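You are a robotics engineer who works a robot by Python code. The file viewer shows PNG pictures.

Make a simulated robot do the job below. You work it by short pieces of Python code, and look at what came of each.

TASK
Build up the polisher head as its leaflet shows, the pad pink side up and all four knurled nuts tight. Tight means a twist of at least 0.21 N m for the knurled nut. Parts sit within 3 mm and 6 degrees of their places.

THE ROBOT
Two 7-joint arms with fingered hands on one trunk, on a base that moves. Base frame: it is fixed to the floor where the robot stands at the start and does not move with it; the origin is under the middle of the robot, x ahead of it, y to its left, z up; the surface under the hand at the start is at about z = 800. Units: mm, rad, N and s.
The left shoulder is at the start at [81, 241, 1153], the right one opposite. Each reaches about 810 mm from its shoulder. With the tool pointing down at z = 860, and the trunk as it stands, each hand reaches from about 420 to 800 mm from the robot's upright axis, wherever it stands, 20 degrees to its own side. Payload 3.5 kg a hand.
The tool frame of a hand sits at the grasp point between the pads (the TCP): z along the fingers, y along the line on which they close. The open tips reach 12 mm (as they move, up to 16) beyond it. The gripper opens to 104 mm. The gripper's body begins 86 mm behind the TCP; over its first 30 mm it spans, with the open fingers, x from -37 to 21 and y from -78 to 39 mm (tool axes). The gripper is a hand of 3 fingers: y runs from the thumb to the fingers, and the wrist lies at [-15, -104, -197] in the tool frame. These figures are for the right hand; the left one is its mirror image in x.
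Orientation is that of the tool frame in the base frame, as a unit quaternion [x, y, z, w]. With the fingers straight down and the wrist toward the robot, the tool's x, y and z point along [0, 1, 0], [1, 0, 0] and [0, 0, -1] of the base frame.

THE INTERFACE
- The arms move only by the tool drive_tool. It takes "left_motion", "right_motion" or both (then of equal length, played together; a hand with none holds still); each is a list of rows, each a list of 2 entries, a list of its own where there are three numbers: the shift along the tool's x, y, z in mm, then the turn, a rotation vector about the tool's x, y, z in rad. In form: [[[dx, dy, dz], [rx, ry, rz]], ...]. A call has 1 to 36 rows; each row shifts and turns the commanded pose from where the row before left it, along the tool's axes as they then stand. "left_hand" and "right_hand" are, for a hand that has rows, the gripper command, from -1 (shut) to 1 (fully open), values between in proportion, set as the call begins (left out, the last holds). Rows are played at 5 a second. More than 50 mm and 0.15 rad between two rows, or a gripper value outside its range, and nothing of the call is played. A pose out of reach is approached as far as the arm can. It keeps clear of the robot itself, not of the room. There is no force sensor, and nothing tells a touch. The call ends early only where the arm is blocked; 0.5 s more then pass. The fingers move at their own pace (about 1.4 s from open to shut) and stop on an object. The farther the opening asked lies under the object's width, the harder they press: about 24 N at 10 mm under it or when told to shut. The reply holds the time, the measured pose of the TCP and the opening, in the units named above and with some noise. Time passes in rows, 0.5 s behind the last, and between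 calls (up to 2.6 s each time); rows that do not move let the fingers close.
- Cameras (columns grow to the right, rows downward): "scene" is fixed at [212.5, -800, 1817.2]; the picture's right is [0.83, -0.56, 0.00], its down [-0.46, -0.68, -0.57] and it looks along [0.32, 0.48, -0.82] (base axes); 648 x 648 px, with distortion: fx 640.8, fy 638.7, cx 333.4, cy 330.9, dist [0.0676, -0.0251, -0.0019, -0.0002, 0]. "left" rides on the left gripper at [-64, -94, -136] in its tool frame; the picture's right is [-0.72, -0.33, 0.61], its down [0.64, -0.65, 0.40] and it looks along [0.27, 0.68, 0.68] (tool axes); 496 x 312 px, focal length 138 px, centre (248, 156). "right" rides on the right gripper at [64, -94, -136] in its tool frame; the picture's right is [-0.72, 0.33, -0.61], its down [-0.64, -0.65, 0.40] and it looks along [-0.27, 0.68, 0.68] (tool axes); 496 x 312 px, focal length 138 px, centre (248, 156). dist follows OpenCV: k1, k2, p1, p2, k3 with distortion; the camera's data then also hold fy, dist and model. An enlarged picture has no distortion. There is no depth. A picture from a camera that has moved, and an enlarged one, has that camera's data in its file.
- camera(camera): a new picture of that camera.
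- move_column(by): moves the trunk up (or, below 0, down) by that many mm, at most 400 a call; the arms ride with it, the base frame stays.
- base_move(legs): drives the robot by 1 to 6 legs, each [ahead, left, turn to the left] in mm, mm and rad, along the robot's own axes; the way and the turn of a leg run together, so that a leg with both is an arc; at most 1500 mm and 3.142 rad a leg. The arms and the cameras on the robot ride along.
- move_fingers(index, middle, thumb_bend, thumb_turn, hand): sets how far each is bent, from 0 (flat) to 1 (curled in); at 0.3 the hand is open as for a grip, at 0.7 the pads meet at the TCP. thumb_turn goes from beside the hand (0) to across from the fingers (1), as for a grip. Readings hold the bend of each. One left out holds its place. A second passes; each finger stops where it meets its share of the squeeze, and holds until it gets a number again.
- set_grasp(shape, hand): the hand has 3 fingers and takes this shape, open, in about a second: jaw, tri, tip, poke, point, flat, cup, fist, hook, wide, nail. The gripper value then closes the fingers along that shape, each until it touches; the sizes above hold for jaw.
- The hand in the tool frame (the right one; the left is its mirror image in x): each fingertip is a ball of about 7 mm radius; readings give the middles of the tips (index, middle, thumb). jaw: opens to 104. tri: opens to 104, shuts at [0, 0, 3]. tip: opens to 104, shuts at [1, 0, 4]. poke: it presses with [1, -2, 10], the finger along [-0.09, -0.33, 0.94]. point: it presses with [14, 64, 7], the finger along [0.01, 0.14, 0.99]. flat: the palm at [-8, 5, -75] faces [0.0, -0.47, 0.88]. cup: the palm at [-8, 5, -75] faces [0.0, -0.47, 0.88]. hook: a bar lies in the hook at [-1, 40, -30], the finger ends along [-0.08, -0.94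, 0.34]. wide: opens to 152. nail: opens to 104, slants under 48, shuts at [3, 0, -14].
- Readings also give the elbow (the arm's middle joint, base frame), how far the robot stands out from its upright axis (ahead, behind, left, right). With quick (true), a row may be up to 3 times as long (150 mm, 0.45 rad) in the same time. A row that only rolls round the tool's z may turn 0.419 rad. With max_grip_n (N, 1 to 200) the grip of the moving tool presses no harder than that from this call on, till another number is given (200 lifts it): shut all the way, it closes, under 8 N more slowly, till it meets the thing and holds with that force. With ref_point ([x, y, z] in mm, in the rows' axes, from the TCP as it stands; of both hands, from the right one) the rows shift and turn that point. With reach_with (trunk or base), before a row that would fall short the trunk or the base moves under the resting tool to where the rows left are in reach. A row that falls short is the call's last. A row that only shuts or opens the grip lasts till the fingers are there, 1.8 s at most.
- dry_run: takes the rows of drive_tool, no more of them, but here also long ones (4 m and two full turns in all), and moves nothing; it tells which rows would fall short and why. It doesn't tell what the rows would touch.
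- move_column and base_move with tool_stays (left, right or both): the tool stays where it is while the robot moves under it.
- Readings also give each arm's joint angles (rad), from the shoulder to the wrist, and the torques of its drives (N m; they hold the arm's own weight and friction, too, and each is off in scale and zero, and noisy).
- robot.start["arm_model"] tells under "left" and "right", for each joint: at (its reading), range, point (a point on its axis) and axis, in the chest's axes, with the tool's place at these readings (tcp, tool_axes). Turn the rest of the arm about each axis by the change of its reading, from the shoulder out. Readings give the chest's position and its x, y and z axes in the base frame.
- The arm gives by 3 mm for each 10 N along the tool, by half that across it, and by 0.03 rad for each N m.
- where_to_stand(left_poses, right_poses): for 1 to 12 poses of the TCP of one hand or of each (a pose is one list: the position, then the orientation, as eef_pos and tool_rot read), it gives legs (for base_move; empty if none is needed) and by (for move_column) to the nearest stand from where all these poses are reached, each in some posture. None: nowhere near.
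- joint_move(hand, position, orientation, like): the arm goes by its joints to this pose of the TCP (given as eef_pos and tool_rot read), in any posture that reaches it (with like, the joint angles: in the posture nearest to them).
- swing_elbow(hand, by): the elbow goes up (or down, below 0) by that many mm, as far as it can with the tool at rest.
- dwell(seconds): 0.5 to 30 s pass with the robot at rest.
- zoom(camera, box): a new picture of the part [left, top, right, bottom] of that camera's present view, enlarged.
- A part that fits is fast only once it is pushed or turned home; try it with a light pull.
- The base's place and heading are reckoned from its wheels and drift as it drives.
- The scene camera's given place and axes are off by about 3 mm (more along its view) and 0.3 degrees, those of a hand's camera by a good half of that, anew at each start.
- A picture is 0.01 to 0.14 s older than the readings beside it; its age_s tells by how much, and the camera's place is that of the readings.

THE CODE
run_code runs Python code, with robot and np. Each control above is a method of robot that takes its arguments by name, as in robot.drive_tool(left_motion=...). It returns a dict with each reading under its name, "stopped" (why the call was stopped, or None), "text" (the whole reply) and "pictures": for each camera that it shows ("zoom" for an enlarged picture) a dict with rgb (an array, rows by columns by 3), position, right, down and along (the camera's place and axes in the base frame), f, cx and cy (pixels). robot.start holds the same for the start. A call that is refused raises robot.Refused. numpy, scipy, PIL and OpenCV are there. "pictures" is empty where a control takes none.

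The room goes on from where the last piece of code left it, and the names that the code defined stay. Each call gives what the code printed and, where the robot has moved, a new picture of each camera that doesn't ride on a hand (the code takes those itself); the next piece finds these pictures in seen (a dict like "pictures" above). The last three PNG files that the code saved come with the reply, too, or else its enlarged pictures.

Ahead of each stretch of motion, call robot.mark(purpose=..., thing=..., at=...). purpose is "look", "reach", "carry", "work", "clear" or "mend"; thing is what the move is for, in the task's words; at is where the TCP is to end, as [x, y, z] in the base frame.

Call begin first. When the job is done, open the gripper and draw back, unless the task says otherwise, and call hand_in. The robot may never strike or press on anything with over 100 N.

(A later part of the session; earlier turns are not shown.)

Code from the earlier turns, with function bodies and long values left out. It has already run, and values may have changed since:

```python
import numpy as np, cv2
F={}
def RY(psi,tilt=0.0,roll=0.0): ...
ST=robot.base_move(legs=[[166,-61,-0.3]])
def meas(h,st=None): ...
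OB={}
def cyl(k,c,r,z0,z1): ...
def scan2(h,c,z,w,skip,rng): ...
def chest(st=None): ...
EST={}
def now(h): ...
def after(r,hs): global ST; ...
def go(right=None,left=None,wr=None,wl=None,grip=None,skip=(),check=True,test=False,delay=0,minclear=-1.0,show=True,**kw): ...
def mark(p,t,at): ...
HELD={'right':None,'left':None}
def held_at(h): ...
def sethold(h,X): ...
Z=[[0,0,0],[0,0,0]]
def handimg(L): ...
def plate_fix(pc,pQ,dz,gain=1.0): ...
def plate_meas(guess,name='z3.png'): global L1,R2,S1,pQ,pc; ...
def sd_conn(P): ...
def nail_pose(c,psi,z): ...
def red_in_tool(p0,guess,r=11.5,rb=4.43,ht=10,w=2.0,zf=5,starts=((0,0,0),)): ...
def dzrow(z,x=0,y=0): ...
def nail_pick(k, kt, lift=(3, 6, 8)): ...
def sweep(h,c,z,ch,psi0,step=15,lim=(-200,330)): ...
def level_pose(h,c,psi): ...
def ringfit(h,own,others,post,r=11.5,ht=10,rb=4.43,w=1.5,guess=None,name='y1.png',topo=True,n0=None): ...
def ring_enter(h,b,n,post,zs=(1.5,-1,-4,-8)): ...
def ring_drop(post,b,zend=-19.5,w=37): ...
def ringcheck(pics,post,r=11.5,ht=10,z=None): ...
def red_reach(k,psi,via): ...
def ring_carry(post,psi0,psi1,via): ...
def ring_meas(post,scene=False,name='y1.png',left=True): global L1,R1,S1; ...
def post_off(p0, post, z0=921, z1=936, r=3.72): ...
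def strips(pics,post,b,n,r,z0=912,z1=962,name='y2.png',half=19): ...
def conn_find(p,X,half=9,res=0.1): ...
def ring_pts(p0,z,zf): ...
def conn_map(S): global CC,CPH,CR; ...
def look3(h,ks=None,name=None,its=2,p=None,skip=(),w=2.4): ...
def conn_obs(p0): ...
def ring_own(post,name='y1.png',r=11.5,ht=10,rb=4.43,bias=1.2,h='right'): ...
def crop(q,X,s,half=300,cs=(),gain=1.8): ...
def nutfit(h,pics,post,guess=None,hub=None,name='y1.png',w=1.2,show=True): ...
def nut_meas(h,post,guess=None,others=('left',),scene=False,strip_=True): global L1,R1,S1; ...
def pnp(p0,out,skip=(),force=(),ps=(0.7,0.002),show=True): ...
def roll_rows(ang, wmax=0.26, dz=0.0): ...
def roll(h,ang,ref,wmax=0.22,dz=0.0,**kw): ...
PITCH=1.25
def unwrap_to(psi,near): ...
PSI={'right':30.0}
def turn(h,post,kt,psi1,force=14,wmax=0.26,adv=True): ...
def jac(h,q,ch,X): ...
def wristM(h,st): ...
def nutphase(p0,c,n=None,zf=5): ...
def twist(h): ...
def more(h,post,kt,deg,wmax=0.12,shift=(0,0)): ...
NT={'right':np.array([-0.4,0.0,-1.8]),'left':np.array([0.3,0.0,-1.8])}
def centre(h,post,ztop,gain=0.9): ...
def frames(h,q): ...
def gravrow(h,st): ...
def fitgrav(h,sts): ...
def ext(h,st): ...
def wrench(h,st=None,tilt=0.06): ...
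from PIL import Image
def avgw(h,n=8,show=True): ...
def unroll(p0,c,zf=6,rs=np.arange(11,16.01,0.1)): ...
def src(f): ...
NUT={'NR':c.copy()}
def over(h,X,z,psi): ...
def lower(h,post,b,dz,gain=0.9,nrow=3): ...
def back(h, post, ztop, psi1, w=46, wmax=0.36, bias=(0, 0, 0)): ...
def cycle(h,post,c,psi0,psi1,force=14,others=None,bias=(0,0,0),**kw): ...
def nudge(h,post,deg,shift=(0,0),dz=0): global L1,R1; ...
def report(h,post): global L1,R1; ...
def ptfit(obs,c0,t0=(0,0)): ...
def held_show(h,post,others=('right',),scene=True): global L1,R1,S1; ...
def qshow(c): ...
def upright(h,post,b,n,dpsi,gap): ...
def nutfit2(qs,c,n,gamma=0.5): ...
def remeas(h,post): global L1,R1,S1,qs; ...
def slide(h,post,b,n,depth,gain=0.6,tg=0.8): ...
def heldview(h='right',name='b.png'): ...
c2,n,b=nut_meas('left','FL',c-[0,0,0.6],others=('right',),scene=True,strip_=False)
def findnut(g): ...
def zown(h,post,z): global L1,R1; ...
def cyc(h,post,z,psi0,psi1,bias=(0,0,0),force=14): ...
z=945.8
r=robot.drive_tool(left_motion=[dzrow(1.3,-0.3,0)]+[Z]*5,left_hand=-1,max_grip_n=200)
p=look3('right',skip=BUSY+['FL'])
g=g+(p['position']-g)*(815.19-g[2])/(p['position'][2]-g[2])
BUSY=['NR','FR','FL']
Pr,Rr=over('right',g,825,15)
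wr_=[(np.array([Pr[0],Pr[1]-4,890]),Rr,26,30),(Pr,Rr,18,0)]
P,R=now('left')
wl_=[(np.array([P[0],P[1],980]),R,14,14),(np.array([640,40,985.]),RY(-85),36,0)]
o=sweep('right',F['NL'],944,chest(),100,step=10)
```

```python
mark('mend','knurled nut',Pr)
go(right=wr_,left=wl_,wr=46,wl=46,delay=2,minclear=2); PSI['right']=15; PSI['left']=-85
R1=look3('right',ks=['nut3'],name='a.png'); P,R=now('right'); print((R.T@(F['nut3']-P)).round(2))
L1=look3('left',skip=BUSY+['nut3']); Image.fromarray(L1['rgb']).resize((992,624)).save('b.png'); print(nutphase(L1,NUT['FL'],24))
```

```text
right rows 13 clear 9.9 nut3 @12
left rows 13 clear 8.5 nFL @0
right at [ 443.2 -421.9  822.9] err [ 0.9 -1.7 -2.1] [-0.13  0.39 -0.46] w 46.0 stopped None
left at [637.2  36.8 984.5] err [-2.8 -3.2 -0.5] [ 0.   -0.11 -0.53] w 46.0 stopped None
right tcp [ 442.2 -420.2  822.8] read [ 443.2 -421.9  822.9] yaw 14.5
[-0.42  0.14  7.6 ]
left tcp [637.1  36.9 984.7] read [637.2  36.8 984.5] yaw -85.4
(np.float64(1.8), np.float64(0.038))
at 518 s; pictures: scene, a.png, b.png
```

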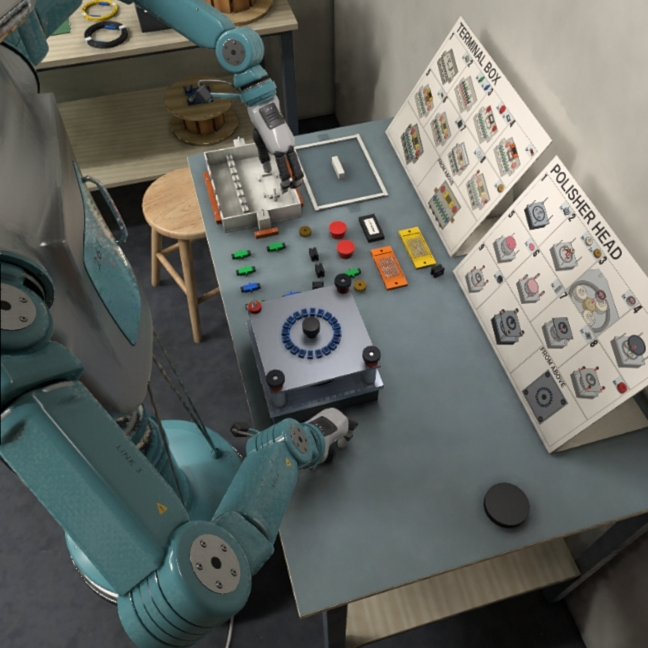

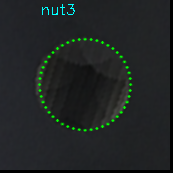

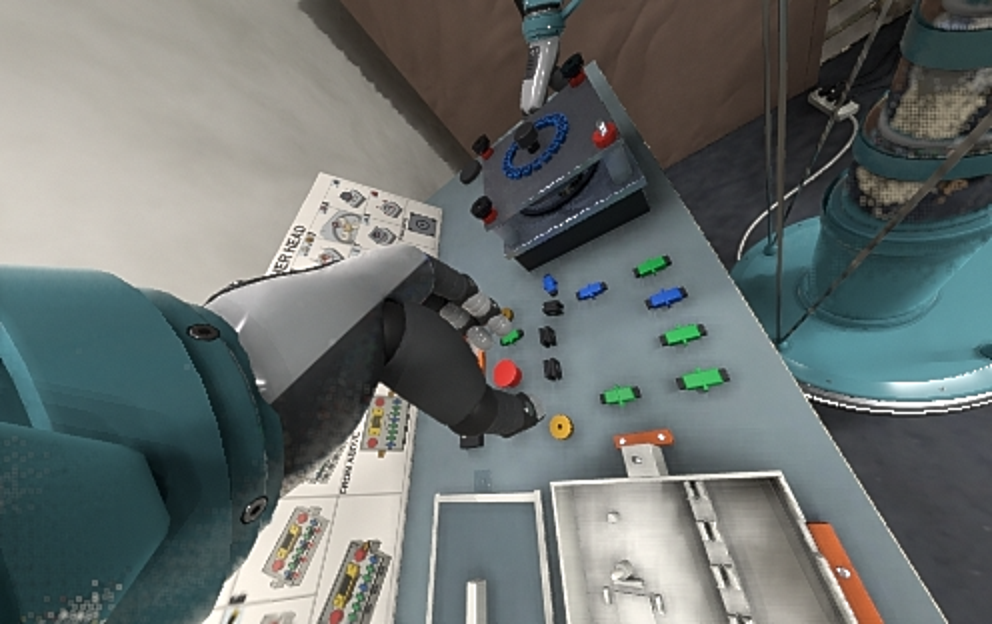

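```python
h,k='right','nut3'; NT['right']=np.array([-0.8,0,-2.6])
P,R=now(h); d=R.T@(F[k]-P)-NT[h]; print(d.round(2))
mark('mend','knurled nut',P+R@d)
r=robot.drive_tool(right_motion=[dzrow(d[2]*.55,d[0]*.8,d[1]*.8),dzrow(d[2]*.45,d[0]*.2,d[1]*.2)]); after(r,0); EST.pop(h,None); print(r['stopped'])
R1=look3('right',ks=['nut3']); P,R=now(h); kt=R.T@(F[k]-P); print(h,kt.round(2),wrench(h)[0].round(2))
cc,n,b=nutfit(h,[R1],k,guess=F[k],name=h+'.png')
```

```text
[ 0.38  0.14 10.2 ]
None
right tcp [ 442.2 -420.2  811.8] read [ 441.7 -422.2  812.2] yaw 15.0
right [-0.39  0.09 -3.4 ] [-0.12  0.79  1.67  0.    0.01 -0.04]
nut top [ 442.22 -420.29  815.4 ] n [-0.028 -0.012  1.   ] e 0.16 bottom-post [  0.29   0.49 -15.78]
at 519 s; pictures: scene, right.png
```

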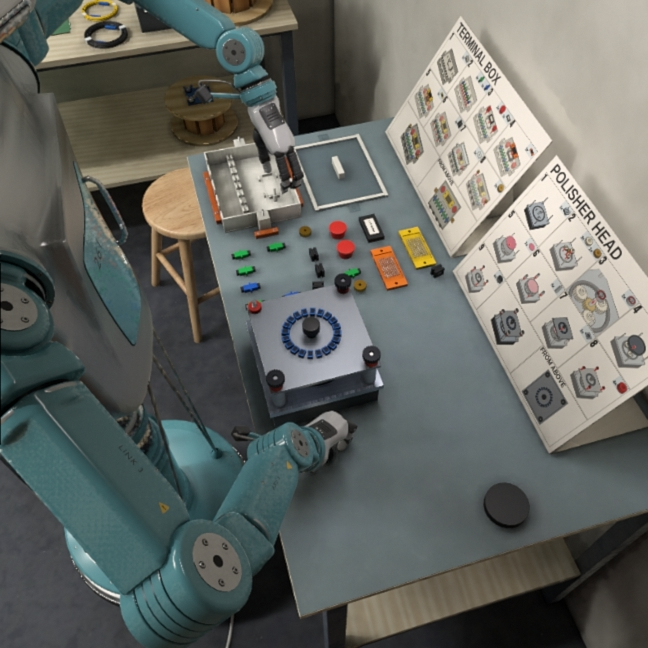

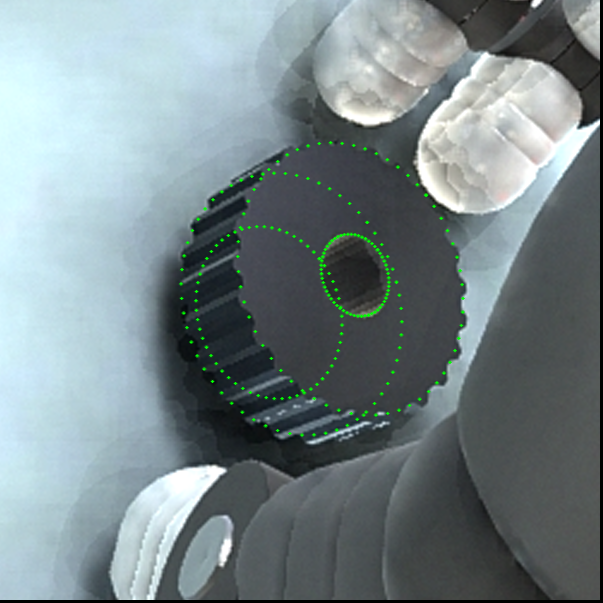

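```python
r=robot.drive_tool(right_motion=[Z],right_hand=-1,max_grip_n=10); after(r,0); print(ST[h+'_gripper_width'],ST[h+'_fingertips'],meas(h)[0],wrench(h)[0].round(2))
p=look3(h,ks=['nut3']); cc,n,b=nutfit(h,[p],k,guess=F[k],name=h+'.png'); P,R=now(h); cp=p['position']; cc=cc+(cp-cc)*(815.19-cc[2])/(cp[2]-cc[2])
HELD[h]=dict(k=k,c=R.T@(cc-P),r=15,h=16,n=np.array([0,0,-1.])); print(HELD[h]['c'].round(2)); OB.pop(k)
Rr=RY(200); Pr=np.array([*F['NL'][:2],964.5])-Rr@HELD['right']['c']
wr_=[(P+[0,-2,50],RY(25),22,25),(np.array([448,-405,985.]),RY(80),34,45),(np.array([458,-260,985.]),RY(150),34,30),(Pr+[0,-2,16],Rr,28,12),(Pr,Rr,10,0)]
go(right=wr_,test=True)
```

```text
23.4 [[6.1, 17.8, 3.2], [-10.9, 14.1, 4.4], [0.2, -22.0, 3.1]] [ 441.5 -422.4  812.1] [-0.18  1.81  1.93 -0.01  0.01  0.06]
right tcp [ 443.5 -419.7  812.7] read [ 441.5 -422.4  812.1] yaw 15.1
nut top [ 440.17 -419.6   818.03] n [-0.003  0.006  1.   ] e 0.11 bottom-post [ -2.14   0.88 -13.16]
[-0.39 -1.25 -2.47]
right rows 28 clear 5.4 NL @27
every row is in reach
right fingertips at the last pose, as now bent (base frame): [[449.0, -182.0, 958.0], [447.0, -165.0, 958.0], [484.0, -163.0, 959.0]]
at 520 s; pictures: scene, right.png
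```

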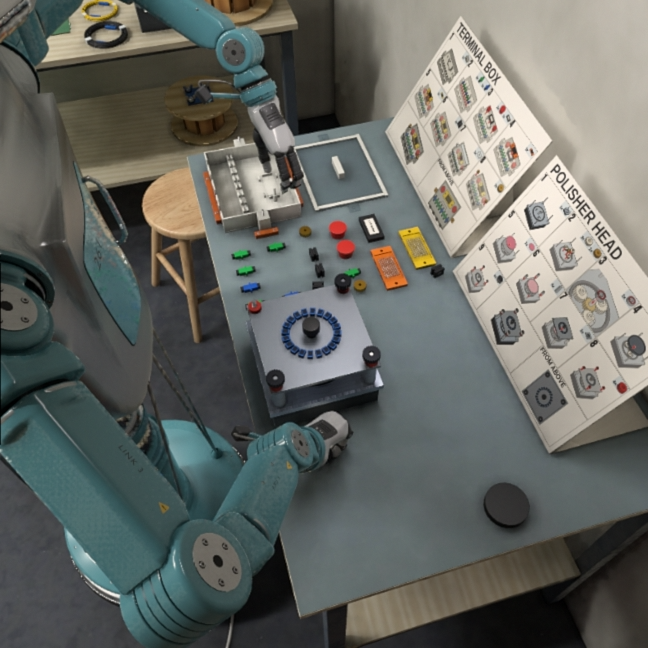

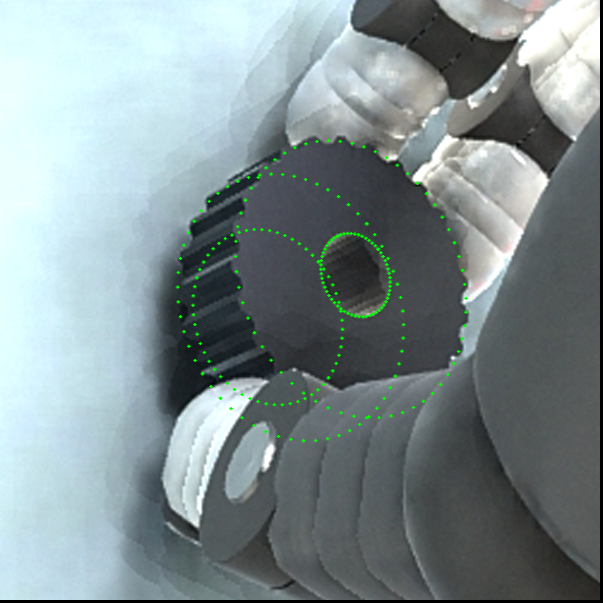

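```python
HELD['right']['c']=np.array([0,-1.5,-3.1]); Pr=np.array([*F['NL'][:2],965.0])-Rr@HELD['right']['c']; wr_[-2:]=[(Pr+[0,-2,16],Rr,28,12),(Pr,Rr,10,0)]
mark('carry','knurled nut',Pr); go(right=wr_,minclear=2); PSI['right']=200
print(ST['right_joint angles'],ST['right_fingertips'])
c,n,b=nut_meas('right','NL',held_at('right'),others=('left',),scene=False)
```

```text
right rows 28 clear 5.9 NL @27
right at [ 463.9 -169.7  962.5] err [ 0.4 -1.7  0.6] [-0.16 -0.03 -0.21] w 18.6 stopped None
[1.44, -0.131, -1.843, 1.271, 1.908, -1.749, -2.368] [[6.7, 17.2, 3.5], [-10.9, 14.1, 4.4], [1.0, -19.5, 2.6]]
right tcp [ 465.5 -170.2  961.3] read [ 463.9 -169.7  962.5] yaw -160.3
left tcp [637.2  36.2 984.4] read [637.3  36.3 984.8] yaw -85.5
nut top [ 465.18 -170.72  963.52] n [ 0.018 -0.004  1.   ] e 0.10 bottom-post [-0.07 -3.2   4.43]
in tool [ 0.43  0.51 -2.27] gap to red 17.32 [18.34, -0.79, 6.71, -0.45, 0.5, -0.64, 0.21]
left t [-0.95  0.32  0.  ] ring side offset -0.97 post seen at -0.48
at 527 s; pictures: scene, y1.png, z1.png
```

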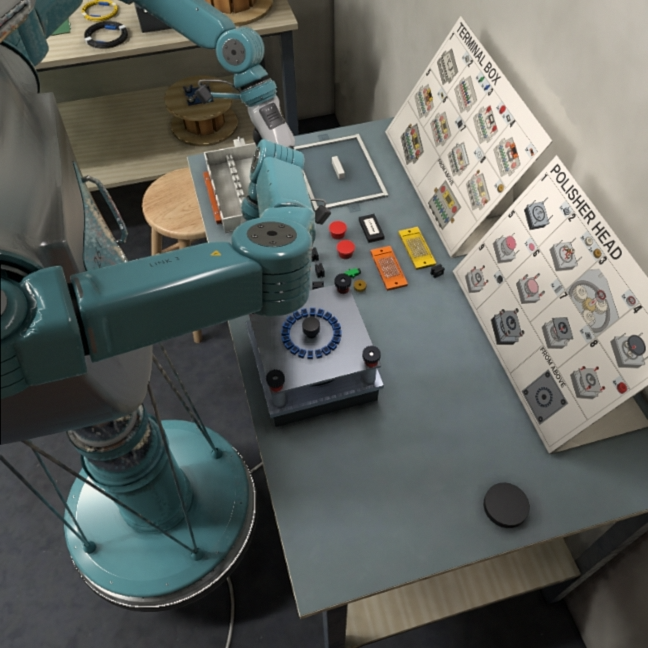

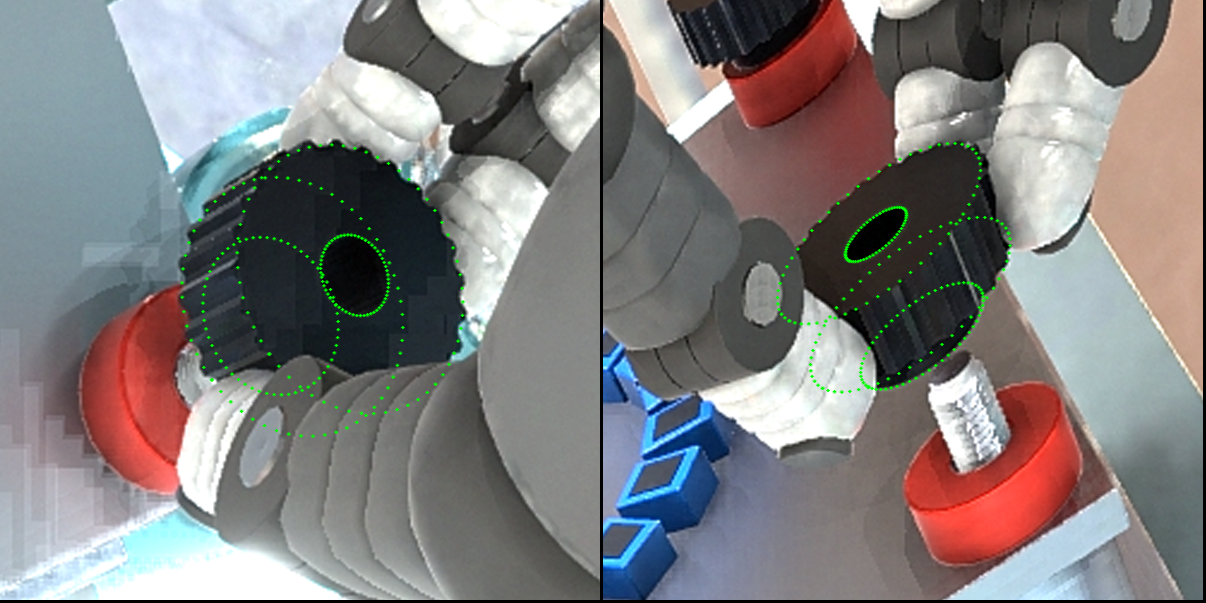

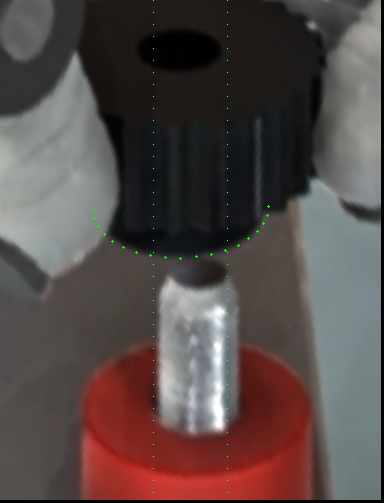

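```python
L1=look3('left',skip=BUSY); R1=look3('right',skip=BUSY+['NL'])
c,n,b=nutfit('right',[R1,L1],'NL',guess=c,hub=8.8)
strips([L1,R1],'NL',b,n,8.8,z0=915,z1=970,name='z1.png')
```

```text
left tcp [637.6  35.7 984.4] read [637.3  36.3 984.8] yaw -85.5
right tcp [ 465.5 -170.2  961.3] read [ 463.9 -169.7  962.5] yaw -160.3
nut top [ 465.64 -170.86  963.87] n [ 0.01 -0.01  1.  ] e 0.12 bottom-post [ 0.53 -3.24  4.78]
left t [-0.95  0.33  0.  ] ring side offset -1.56 post seen at -1.18
right t [0.26 0.97 0.  ] ring side offset -2.99 post seen at -0.22
at 527 s; pictures: y1.png, z1.png
```

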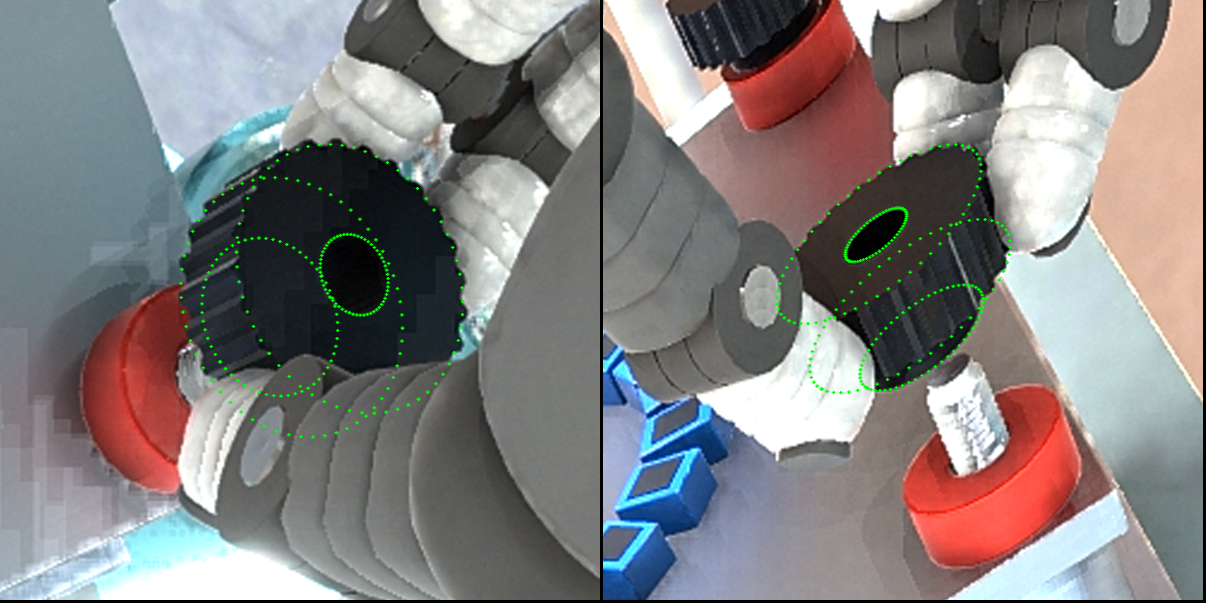

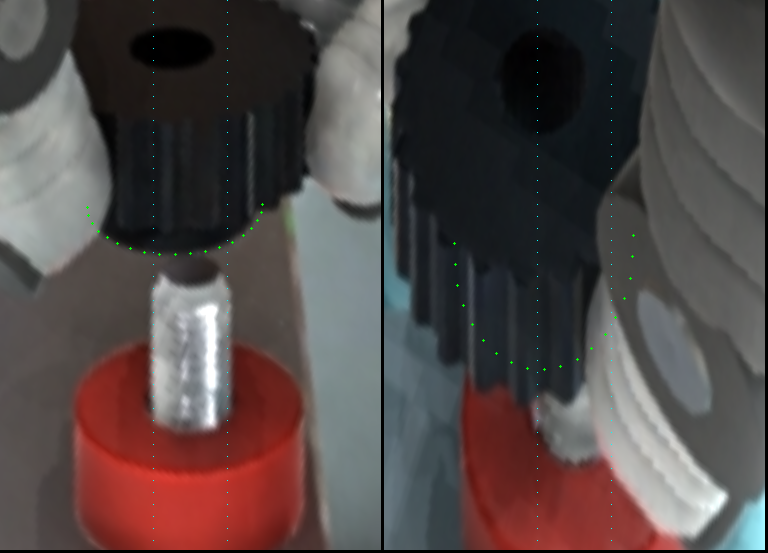

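```python
def nl_meas():
    global L1,R1
    L1=look3('left',skip=BUSY+([] if held_at('right')[2]>961 else ['NL'])); R1=look3('right',skip=BUSY+['NL'])
    c,n,b=nutfit('right',[R1,L1],'NL',guess=held_at('right'),hub=8.8); sethold('right',c); print('in tool',HELD['right']['c'].round(2),ST['right_gripper_width'],wrench('right')[0].round(2))
    strips([L1,R1],'NL',b,n,8.8,z0=915,z1=970,name='z1.png'); return c,n,b
sethold('right',c); lower('right','NL',b,2.0,gain=0.95,nrow=2); c,n,b=nl_meas()
```

```text
None [ 462.5 -166.5  960.4] [-0.52 -0.32 -1.57  0.    0.02 -0.04]
left tcp [637.5  36.3 984.2] read [637.3  36.4 984.5] yaw -85.5
right tcp [ 463.9 -166.4  959.9] read [ 462.5 -166.5  960.4] yaw -160.4
nut top [ 464.01 -167.08  962.28] n [0.013 0.001 1.   ] e 0.10 bottom-post [-1.15  0.36  3.2 ]
in tool [ 0.66  0.13 -2.43] 18.5 [-0.52 -0.32 -1.57  0.    0.02 -0.04]
left t [-0.95  0.33  0.  ] ring side offset 1.20 post seen at -0.96
right t [0.23 0.97 0.  ] ring side offset 0.09 post seen at 1.38
at 528 s; pictures: scene, y1.png, z1.png
```

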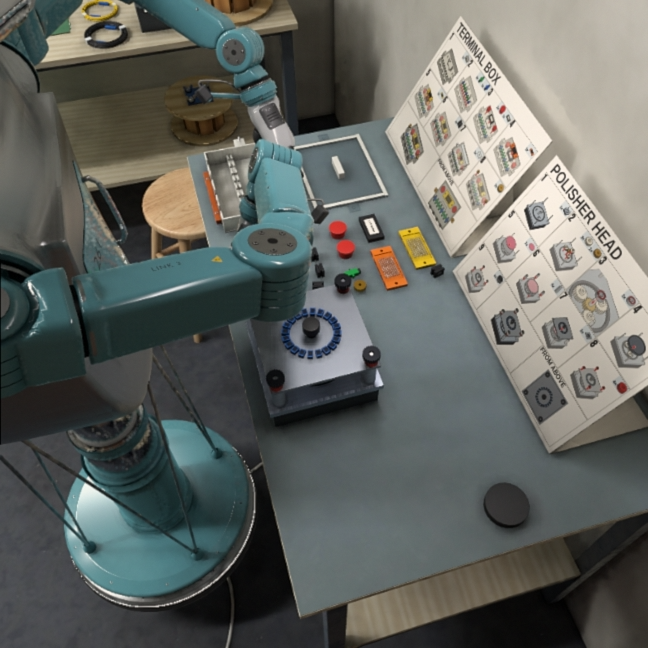

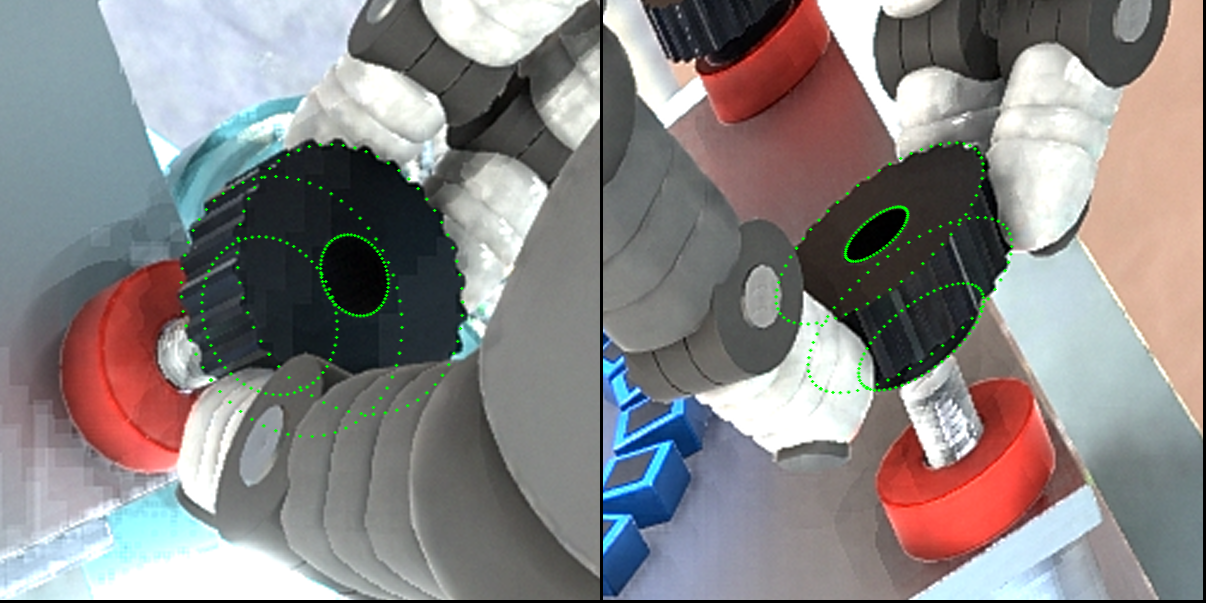

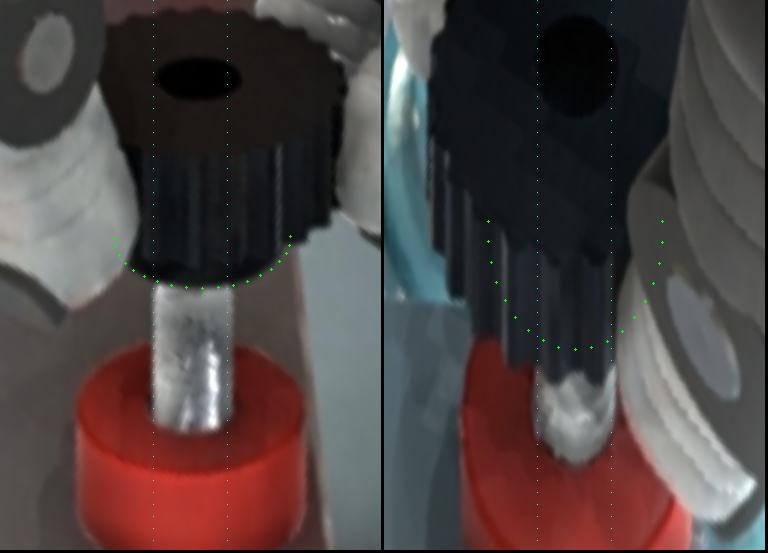

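```python
lower('right','NL',b,5.8,gain=0.8); c,n,b=nl_meas()
```

```text
None [ 463.5 -166.8  955.6] [-0.38 -0.78 -0.57 -0.01  0.01 -0.05]
left tcp [637.7  36.2 984.3] read [637.4  36.3 984.7] yaw -85.5
right tcp [ 465.2 -166.6  954.8] read [ 463.5 -166.8  955.6] yaw -160.4
nut top [ 465.5  -167.41  957.26] n [ 0.016 -0.023  1.   ] e 0.14 bottom-post [ 0.28  0.43 -1.82]
in tool [ 0.85 -0.06 -2.45] 17.8 [-0.38 -0.78 -0.57 -0.01  0.01 -0.05]
left t [-0.95  0.33  0.  ] ring side offset -0.13 post seen at -1.12
right t [0.23 0.97 0.  ] ring side offset 0.48 post seen at 1.58
at 529 s; pictures: scene, y1.png, z1.png
```

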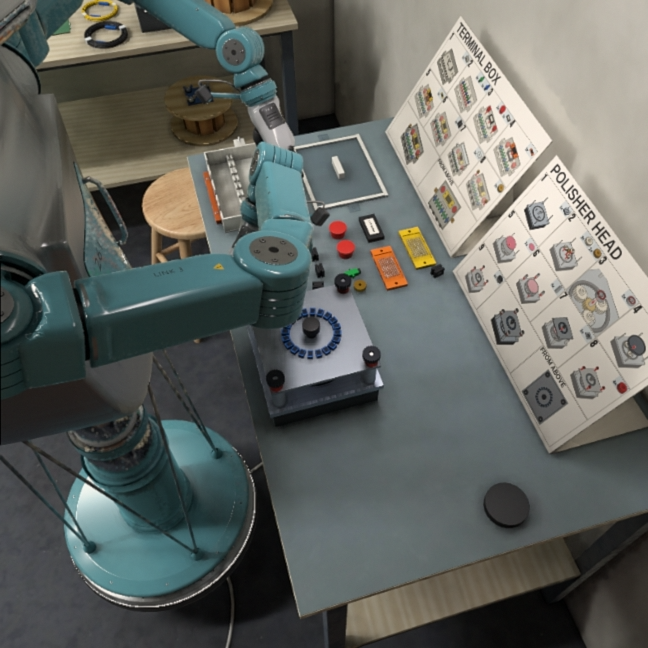

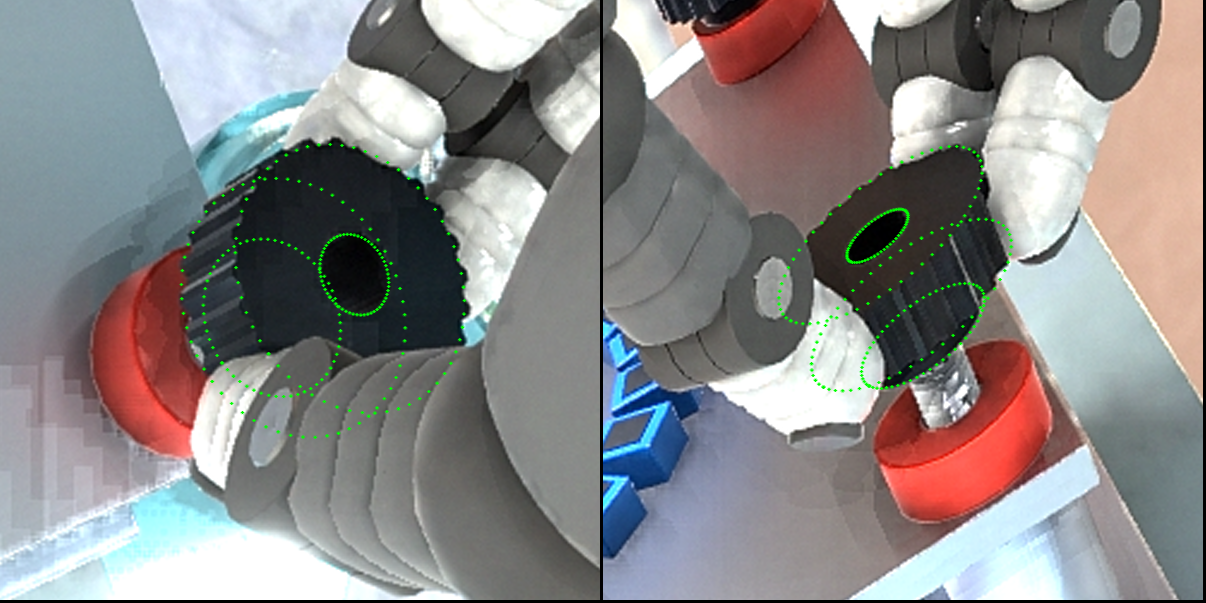

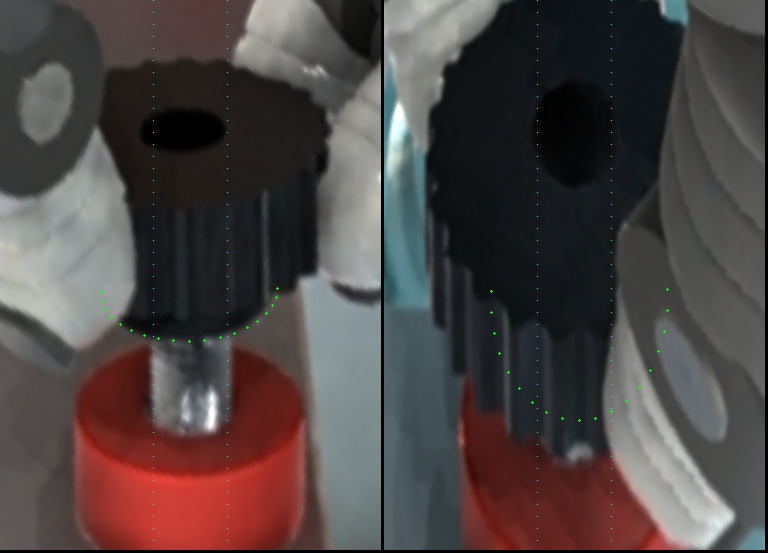

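```python
lower('right','NL',(b+c)/2,c[2]-949.7+1.0,gain=0.6); c,n,b=nl_meas()
```

```text
None [ 463.5 -166.6  946.3] [-2.11  1.97  4.25  0.01  0.01  0.05]
left tcp [637.6  36.2 984.4] read [639.1  36.7 983.9] yaw -85.5
right tcp [ 464.  -166.2  946.4] read [ 463.5 -166.6  946.3] yaw -160.4
nut top [ 464.9  -167.28  949.52] n [0.009 0.002 1.   ] e 0.13 bottom-post [-0.2   0.15 -9.57]
in tool [ 1.34 -0.44 -3.06] 16.8 [-2.11  1.97  4.25  0.01  0.01  0.05]
left t [-0.95  0.33  0.  ] ring side offset 0.24 post seen at -2.50
right t [0.23 0.97 0.  ] ring side offset 0.10 post seen at -0.48
at 530 s; pictures: scene, y1.png, z1.png
```

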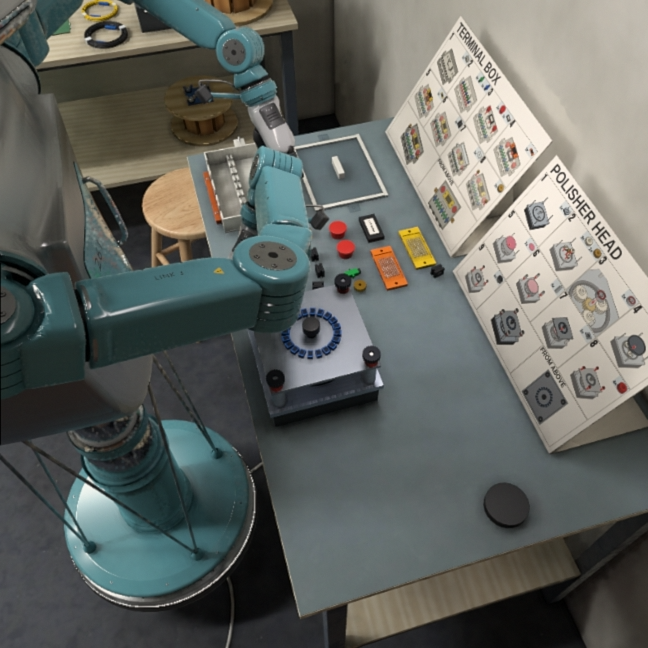

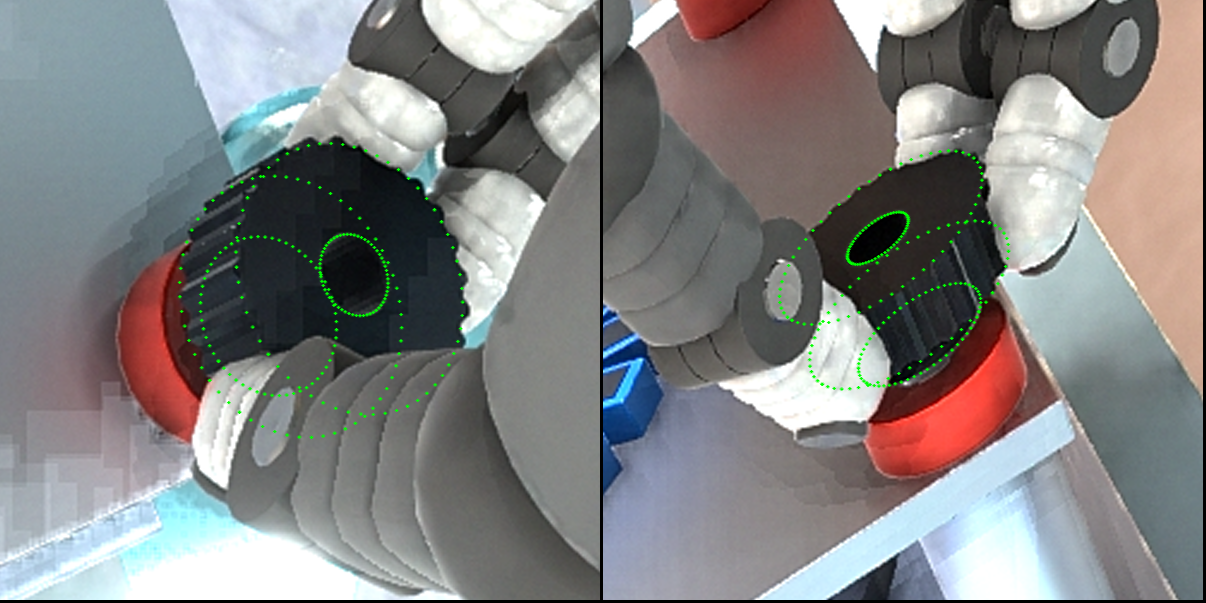

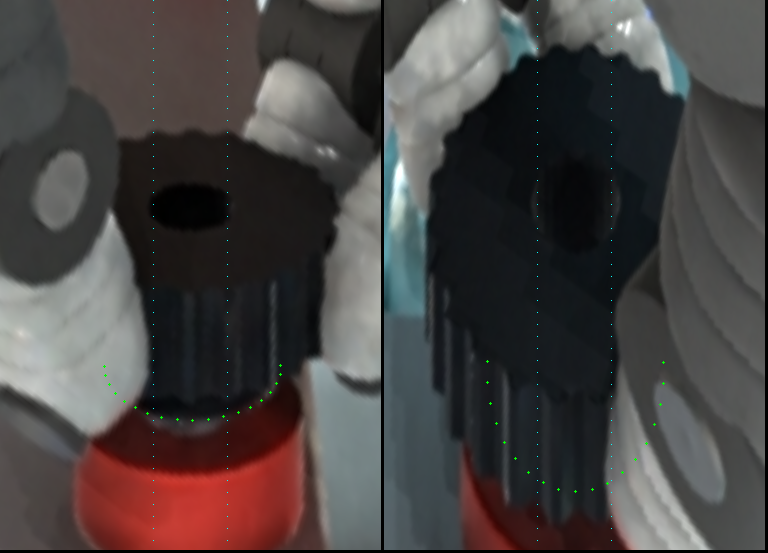

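```python
P,R=now('right'); kt=R.T@(np.array([*F['NL'][:2],c[2]])-P); print(kt.round(2)); HELD['right']=None
turn('right','NL',kt,-25); TOT=225
c2,n,b=nut_meas('right','NL',c-[0,0,0.78],others=('left',),strip_=False); print('advanced',c[2]-c2[2],wrench('right')[0].round(2)); c=c2
```

```text
[ 1.53 -0.44 -3.06]
right hand would fall short: row 16, 17 (row 16: the arm would meet the robot's body; short by 1.0 mm and 0.122 rad; the last pose is in reach with the trunk moved by 50.0 mm; with reach_with the robot looks for a place from which the rows are in reach)
right fingertips at the last pose, as now bent (base frame): [[480.0, -171.0, 942.0], [469.0, -184.0, 942.0], [448.0, -163.0, 942.0]]
Traceback (most recent call last):
  File "code263", line 2, in <module>
    turn('right','NL',kt,-25); TOT=225
    ~~~~^^^^^^^^^^^^^^^^^^^^^
  File "code181", line 20, in turn
    if 'short' in t: print(t); raise Exception('short')
                               ^^^^^^^^^^^^^^^^^^^^^^^^
Exception: short
at 530 s; pictures: scene
```

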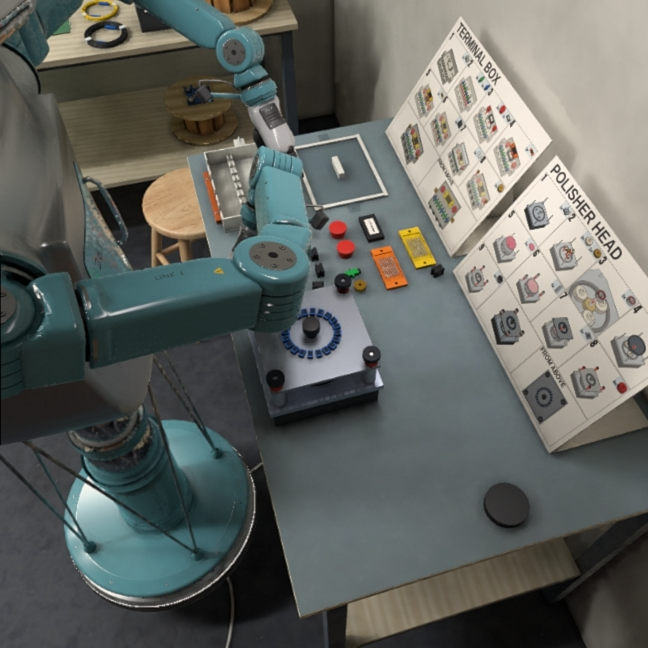

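```python
turn('right','NL',kt,3); TOT=197
c2,n,b=nut_meas('right','NL',c-[0,0,0.68],others=('left',),strip_=False); print('advanced',c[2]-c2[2],wrench('right')[0].round(2)); c=c2
print(robot.dry_run(right_motion=roll_rows(np.radians(-217),0.36))['text'][:200])
```

```text
turn None yaw 3.2 [0.724, 0.328, -1.398, 2.196, 0.136, -1.663, 1.157] [9.61, -1.5, 4.4, 1.61, -0.39, 0.7, 0.15] [[5.7, 15.8, 3.9], [-11.5, 10.6, 2.6], [1.0, -15.9, 3.2]] 533.8
right tcp [ 464.6 -169.2  946.5] read [ 464.8 -170.1  947.1] yaw 3.1
left tcp [637.4  36.2 984.4] read [639.1  36.8 983.9] yaw -85.5
nut top [ 464.8  -167.41  948.84] n [-0.002  0.01   1.   ] e 0.11 bottom-post [ -0.12  -0.11 -10.25]
in tool [ 1.8   0.25 -2.32] gap to red 2.64 [9.61, -1.5, 4.4, 1.61, -0.39, 0.7, 0.15]
advanced 0.6756029560608567 [ 1.2   1.72  2.23 -0.01  0.   -0.02]
every row is in reach
right fingertips at the last pose, as now bent (base frame): [[456.0, -185.0, 941.0], [449.0, -168.0, 942.0], [477.0, -160.0, 942.0]]
at 534 s; pictures: scene, y1.png
```

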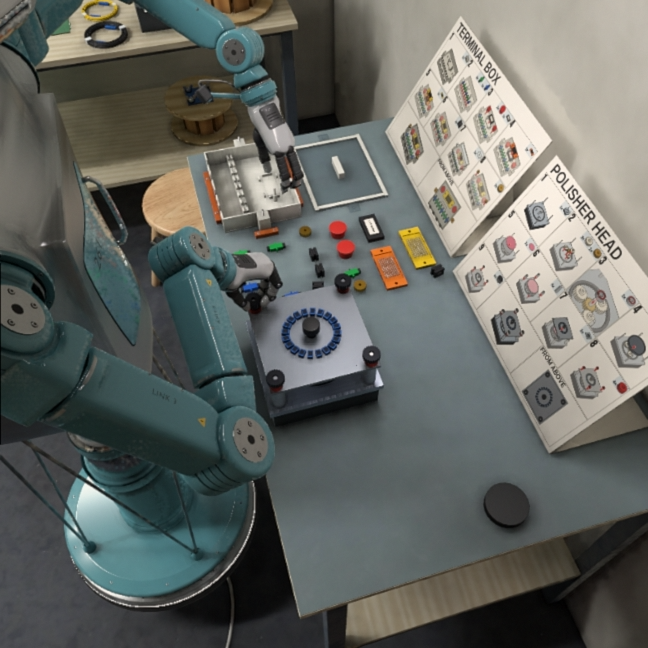

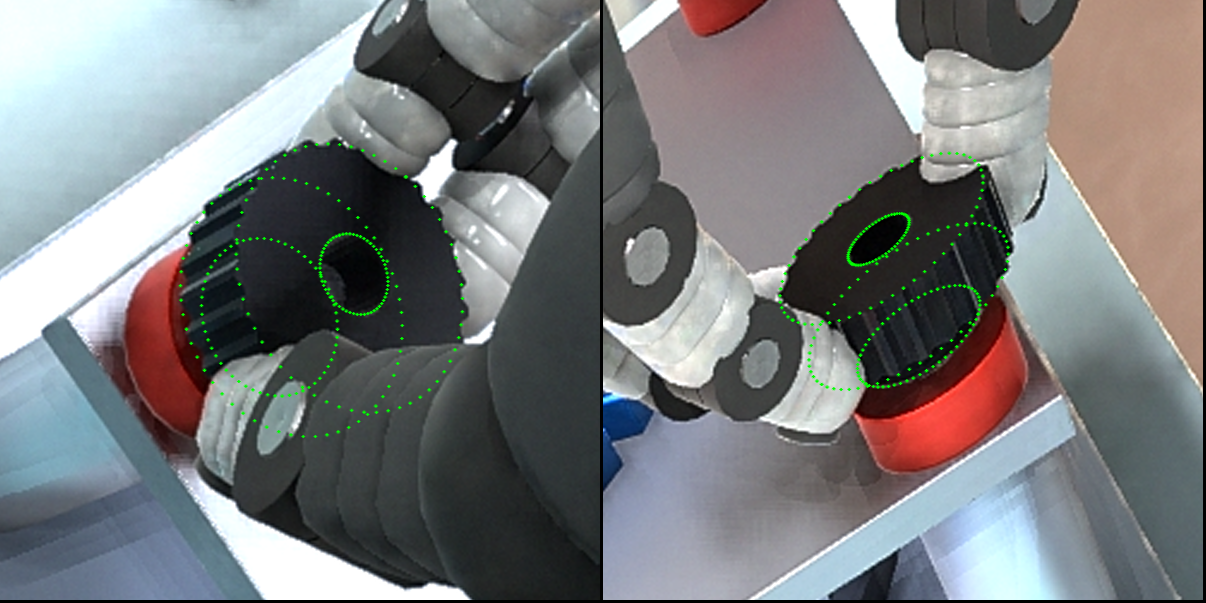

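```python
NT['right']=np.array([-0.4,0,-2.3])
def cycle(h,post,c,psi0,psi1,force=14,bias=(0,0,0)):
    kt=back(h,post,c[2],psi0,bias=bias)
    if np.hypot(*(kt-NT[h])[:2])>3.2 or abs(kt[2]-NT[h][2])>2.0: kt=centre(h,post,c[2])
    turn(h,post,kt,psi1,force)
    c2,n,b=nut_meas(h,post,guess=c-[0,0,PITCH*(psi0-psi1)/360],strip_=False,others=('left',)); print('  advanced %.2f of %.2f'%(c[2]-c2[2],PITCH*(psi0-psi1)/360),wrench(h)[0].round(2)); return c2
for i in range(2):
    c=cycle('right','NL',c,213,3); TOT+=210
```

```text
right tcp [ 466.3 -168.9  945.6] read [ 464.8 -168.5  946.3] yaw -147.1
  back None nut in tool [-1.93  0.29 -3.27] [1.306, -0.159, -1.738, 1.257, 1.656, -1.904, -2.524] [17.5, -2.38, 6.22, -0.18, 0.33, -0.62, 0.17] 538.2
  turn None yaw 2.4 [0.679, 0.304, -1.372, 2.189, 0.098, -1.681, 1.131] [11.02, -1.81, 4.2, 2.62, -0.16, -0.42, 0.03] [[6.6, 15.5, 4.3], [-11.0, 16.3, 3.9], [1.3, -18.8, 3.2]] 542.9
right tcp [ 464.3 -164.5  945.6] read [ 463.3 -164.8  945.2] yaw 2.4
left tcp [638.2  36.5 984.5] read [639.6  36.8 983.6] yaw -85.5
nut top [ 464.82 -167.36  948.32] n [-0.004  0.007  1.   ] e 0.11 bottom-post [-8.000e-02 -1.000e-02 -1.076e+01]
in tool [-2.9   0.38 -2.72] gap to red 2.12 [11.02, -1.81, 4.2, 2.62, -0.16, -0.42, 0.03]
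  advanced 0.52 of 0.73 [-2.2  -3.83 -3.63  0.   -0.01  0.04]
right tcp [ 466.4 -167.5  945.1] read [ 465.3 -168.2  945.2] yaw -146.6
  back None nut in tool [-0.76  1.17 -3.21] [1.312, -0.168, -1.747, 1.248, 1.665, -1.902, -2.534] [15.93, -2.35, 6.32, -0.18, 0.47, -0.9, 0.07] 547.1
  turn None yaw 3.2 [0.707, 0.323, -1.396, 2.197, 0.117, -1.67, 1.148] [9.46, -2.62, 4.32, 2.77, 0.06, 0.24, 0.21] [[5.4, 19.2, 4.8], [-11.3, 16.2, 4.3], [-0.5, -16.9, 1.9]] 551.7
right tcp [ 463.  -167.   944.7] read [ 463.4 -169.   945.5] yaw 3.1
left tcp [638.1  36.5 984.5] read [639.6  36.8 983.6] yaw -85.5
nut top [ 464.84 -167.07  947.87] n [-0.011  0.012  1.   ] e 0.10 bottom-post [  0.06   0.2  -11.21]
in tool [-0.14  1.88 -3.14] gap to red 1.68 [9.46, -2.62, 4.32, 2.77, 0.06, 0.24, 0.21]
  advanced 0.45 of 0.73 [ 1.16 -3.06 -2.23  0.   -0.01  0.11]
at 552 s; pictures: scene, y1.png
```

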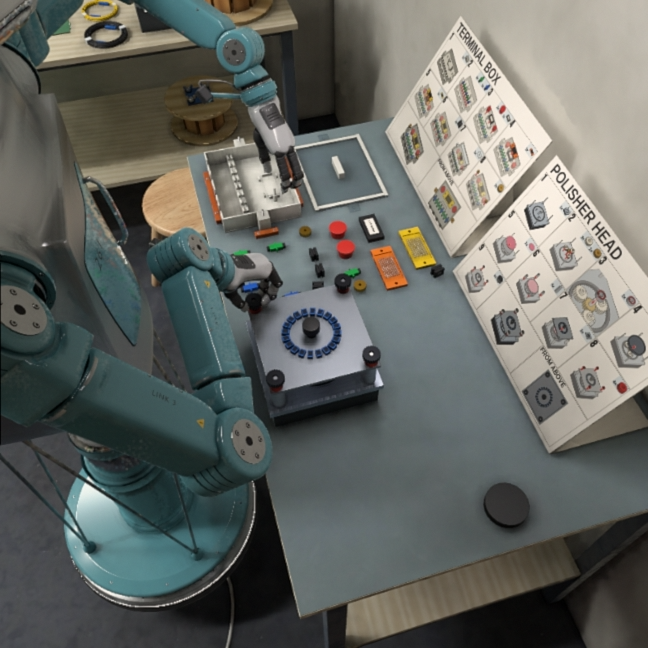

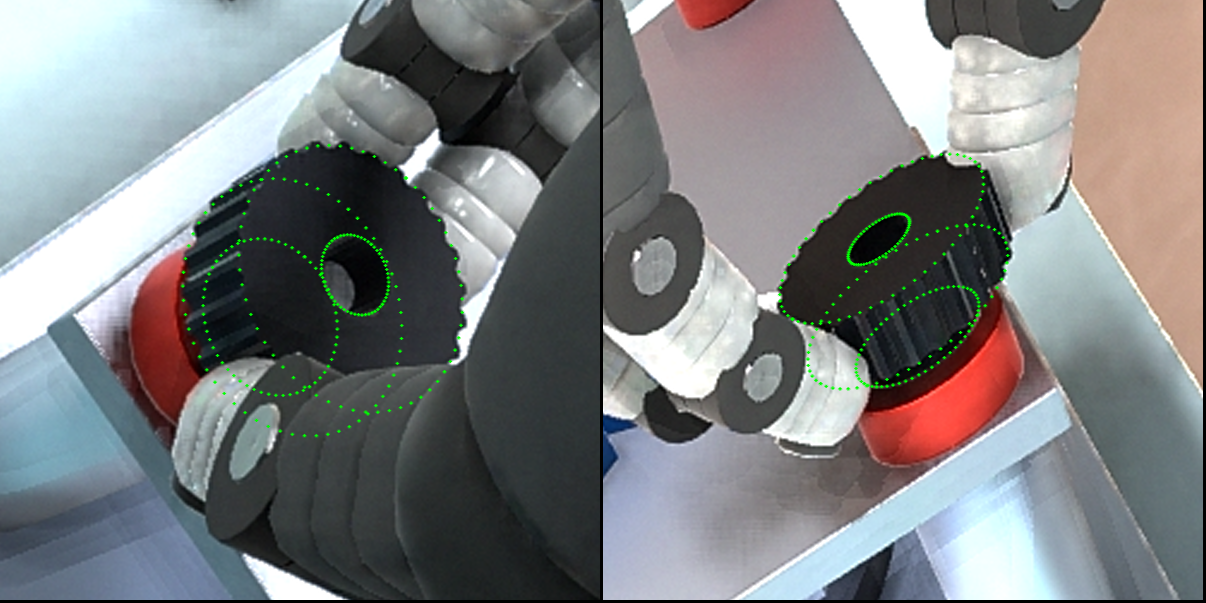

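```python
for i in range(2):
    c=cycle('right','NL',c,213,3,bias=(0.6,-0.6,0.5)); TOT+=210
print(TOT)
```

```text
right tcp [ 466.7 -168.   946.1] read [ 465.7 -168.6  946.7] yaw -146.8
  back None nut in tool [-1.43  1.16 -1.73] [1.302, -0.162, -1.733, 1.248, 1.653, -1.909, -2.534] [16.91, -2.68, 5.91, 0.07, 0.31, -0.69, 0.14] 555.9
  turn None yaw 2.8 [0.653, 0.3, -1.347, 2.189, 0.086, -1.681, 1.098] [10.55, -1.08, 4.45, 2.14, -0.41, -0.75, -0.06] [[5.6, 16.0, 5.4], [-11.3, 16.9, 4.0], [0.3, -18.1, 2.1]] 561.0
right tcp [ 463.7 -164.3  945.5] read [ 464.1 -166.1  946. ] yaw 2.7
left tcp [638.   36.8 984.6] read [639.5  37.  983.7] yaw -85.5
nut top [ 464.73 -167.12  947.06] n [-0.013  0.007  1.   ] e 0.10 bottom-post [ -0.03   0.23 -12.03]
in tool [-2.9   0.93 -1.54] gap to red 0.86 [10.55, -1.08, 4.45, 2.14, -0.41, -0.75, -0.06]
  advanced 0.82 of 0.73 [-3.96 -3.09 -2.8   0.   -0.01  0.  ]
right tcp [ 465.7 -167.   945.1] read [ 463.5 -167.4  945.9] yaw -146.6
  back None nut in tool [ 0.01  0.88 -2.  ] [1.311, -0.168, -1.745, 1.25, 1.663, -1.902, -2.532] [16.79, -2.06, 6.34, -0.36, 0.33, -0.78, 0.05] 565.3
  turn None yaw 3.4 [0.698, 0.33, -1.388, 2.197, 0.117, -1.655, 1.143] [8.87, -1.56, 4.69, 2.35, -0.01, -0.22, 0.09] [[5.9, 18.9, 3.9], [-10.5, 15.5, 4.6], [0.5, -18.0, 3.1]] 570.3
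right tcp [ 463.1 -167.5  945.1] read [ 463.4 -168.5  944.1] yaw 3.3
left tcp [638.   36.4 984.5] read [639.5  36.7 983.7] yaw -85.5
nut top [ 464.82 -167.2   946.27] n [-0.008  0.01   1.   ] e 0.10 bottom-post [-1.000e-02  1.100e-01 -1.282e+01]
in tool [ 0.24  1.79 -1.17] gap to red 0.07 [8.87, -1.56, 4.69, 2.35, -0.01, -0.22, 0.09]
  advanced 0.79 of 0.73 [-1.08 -3.33 -1.68  0.   -0.01  0.08]
1037
at 570 s; pictures: scene, y1.png
```

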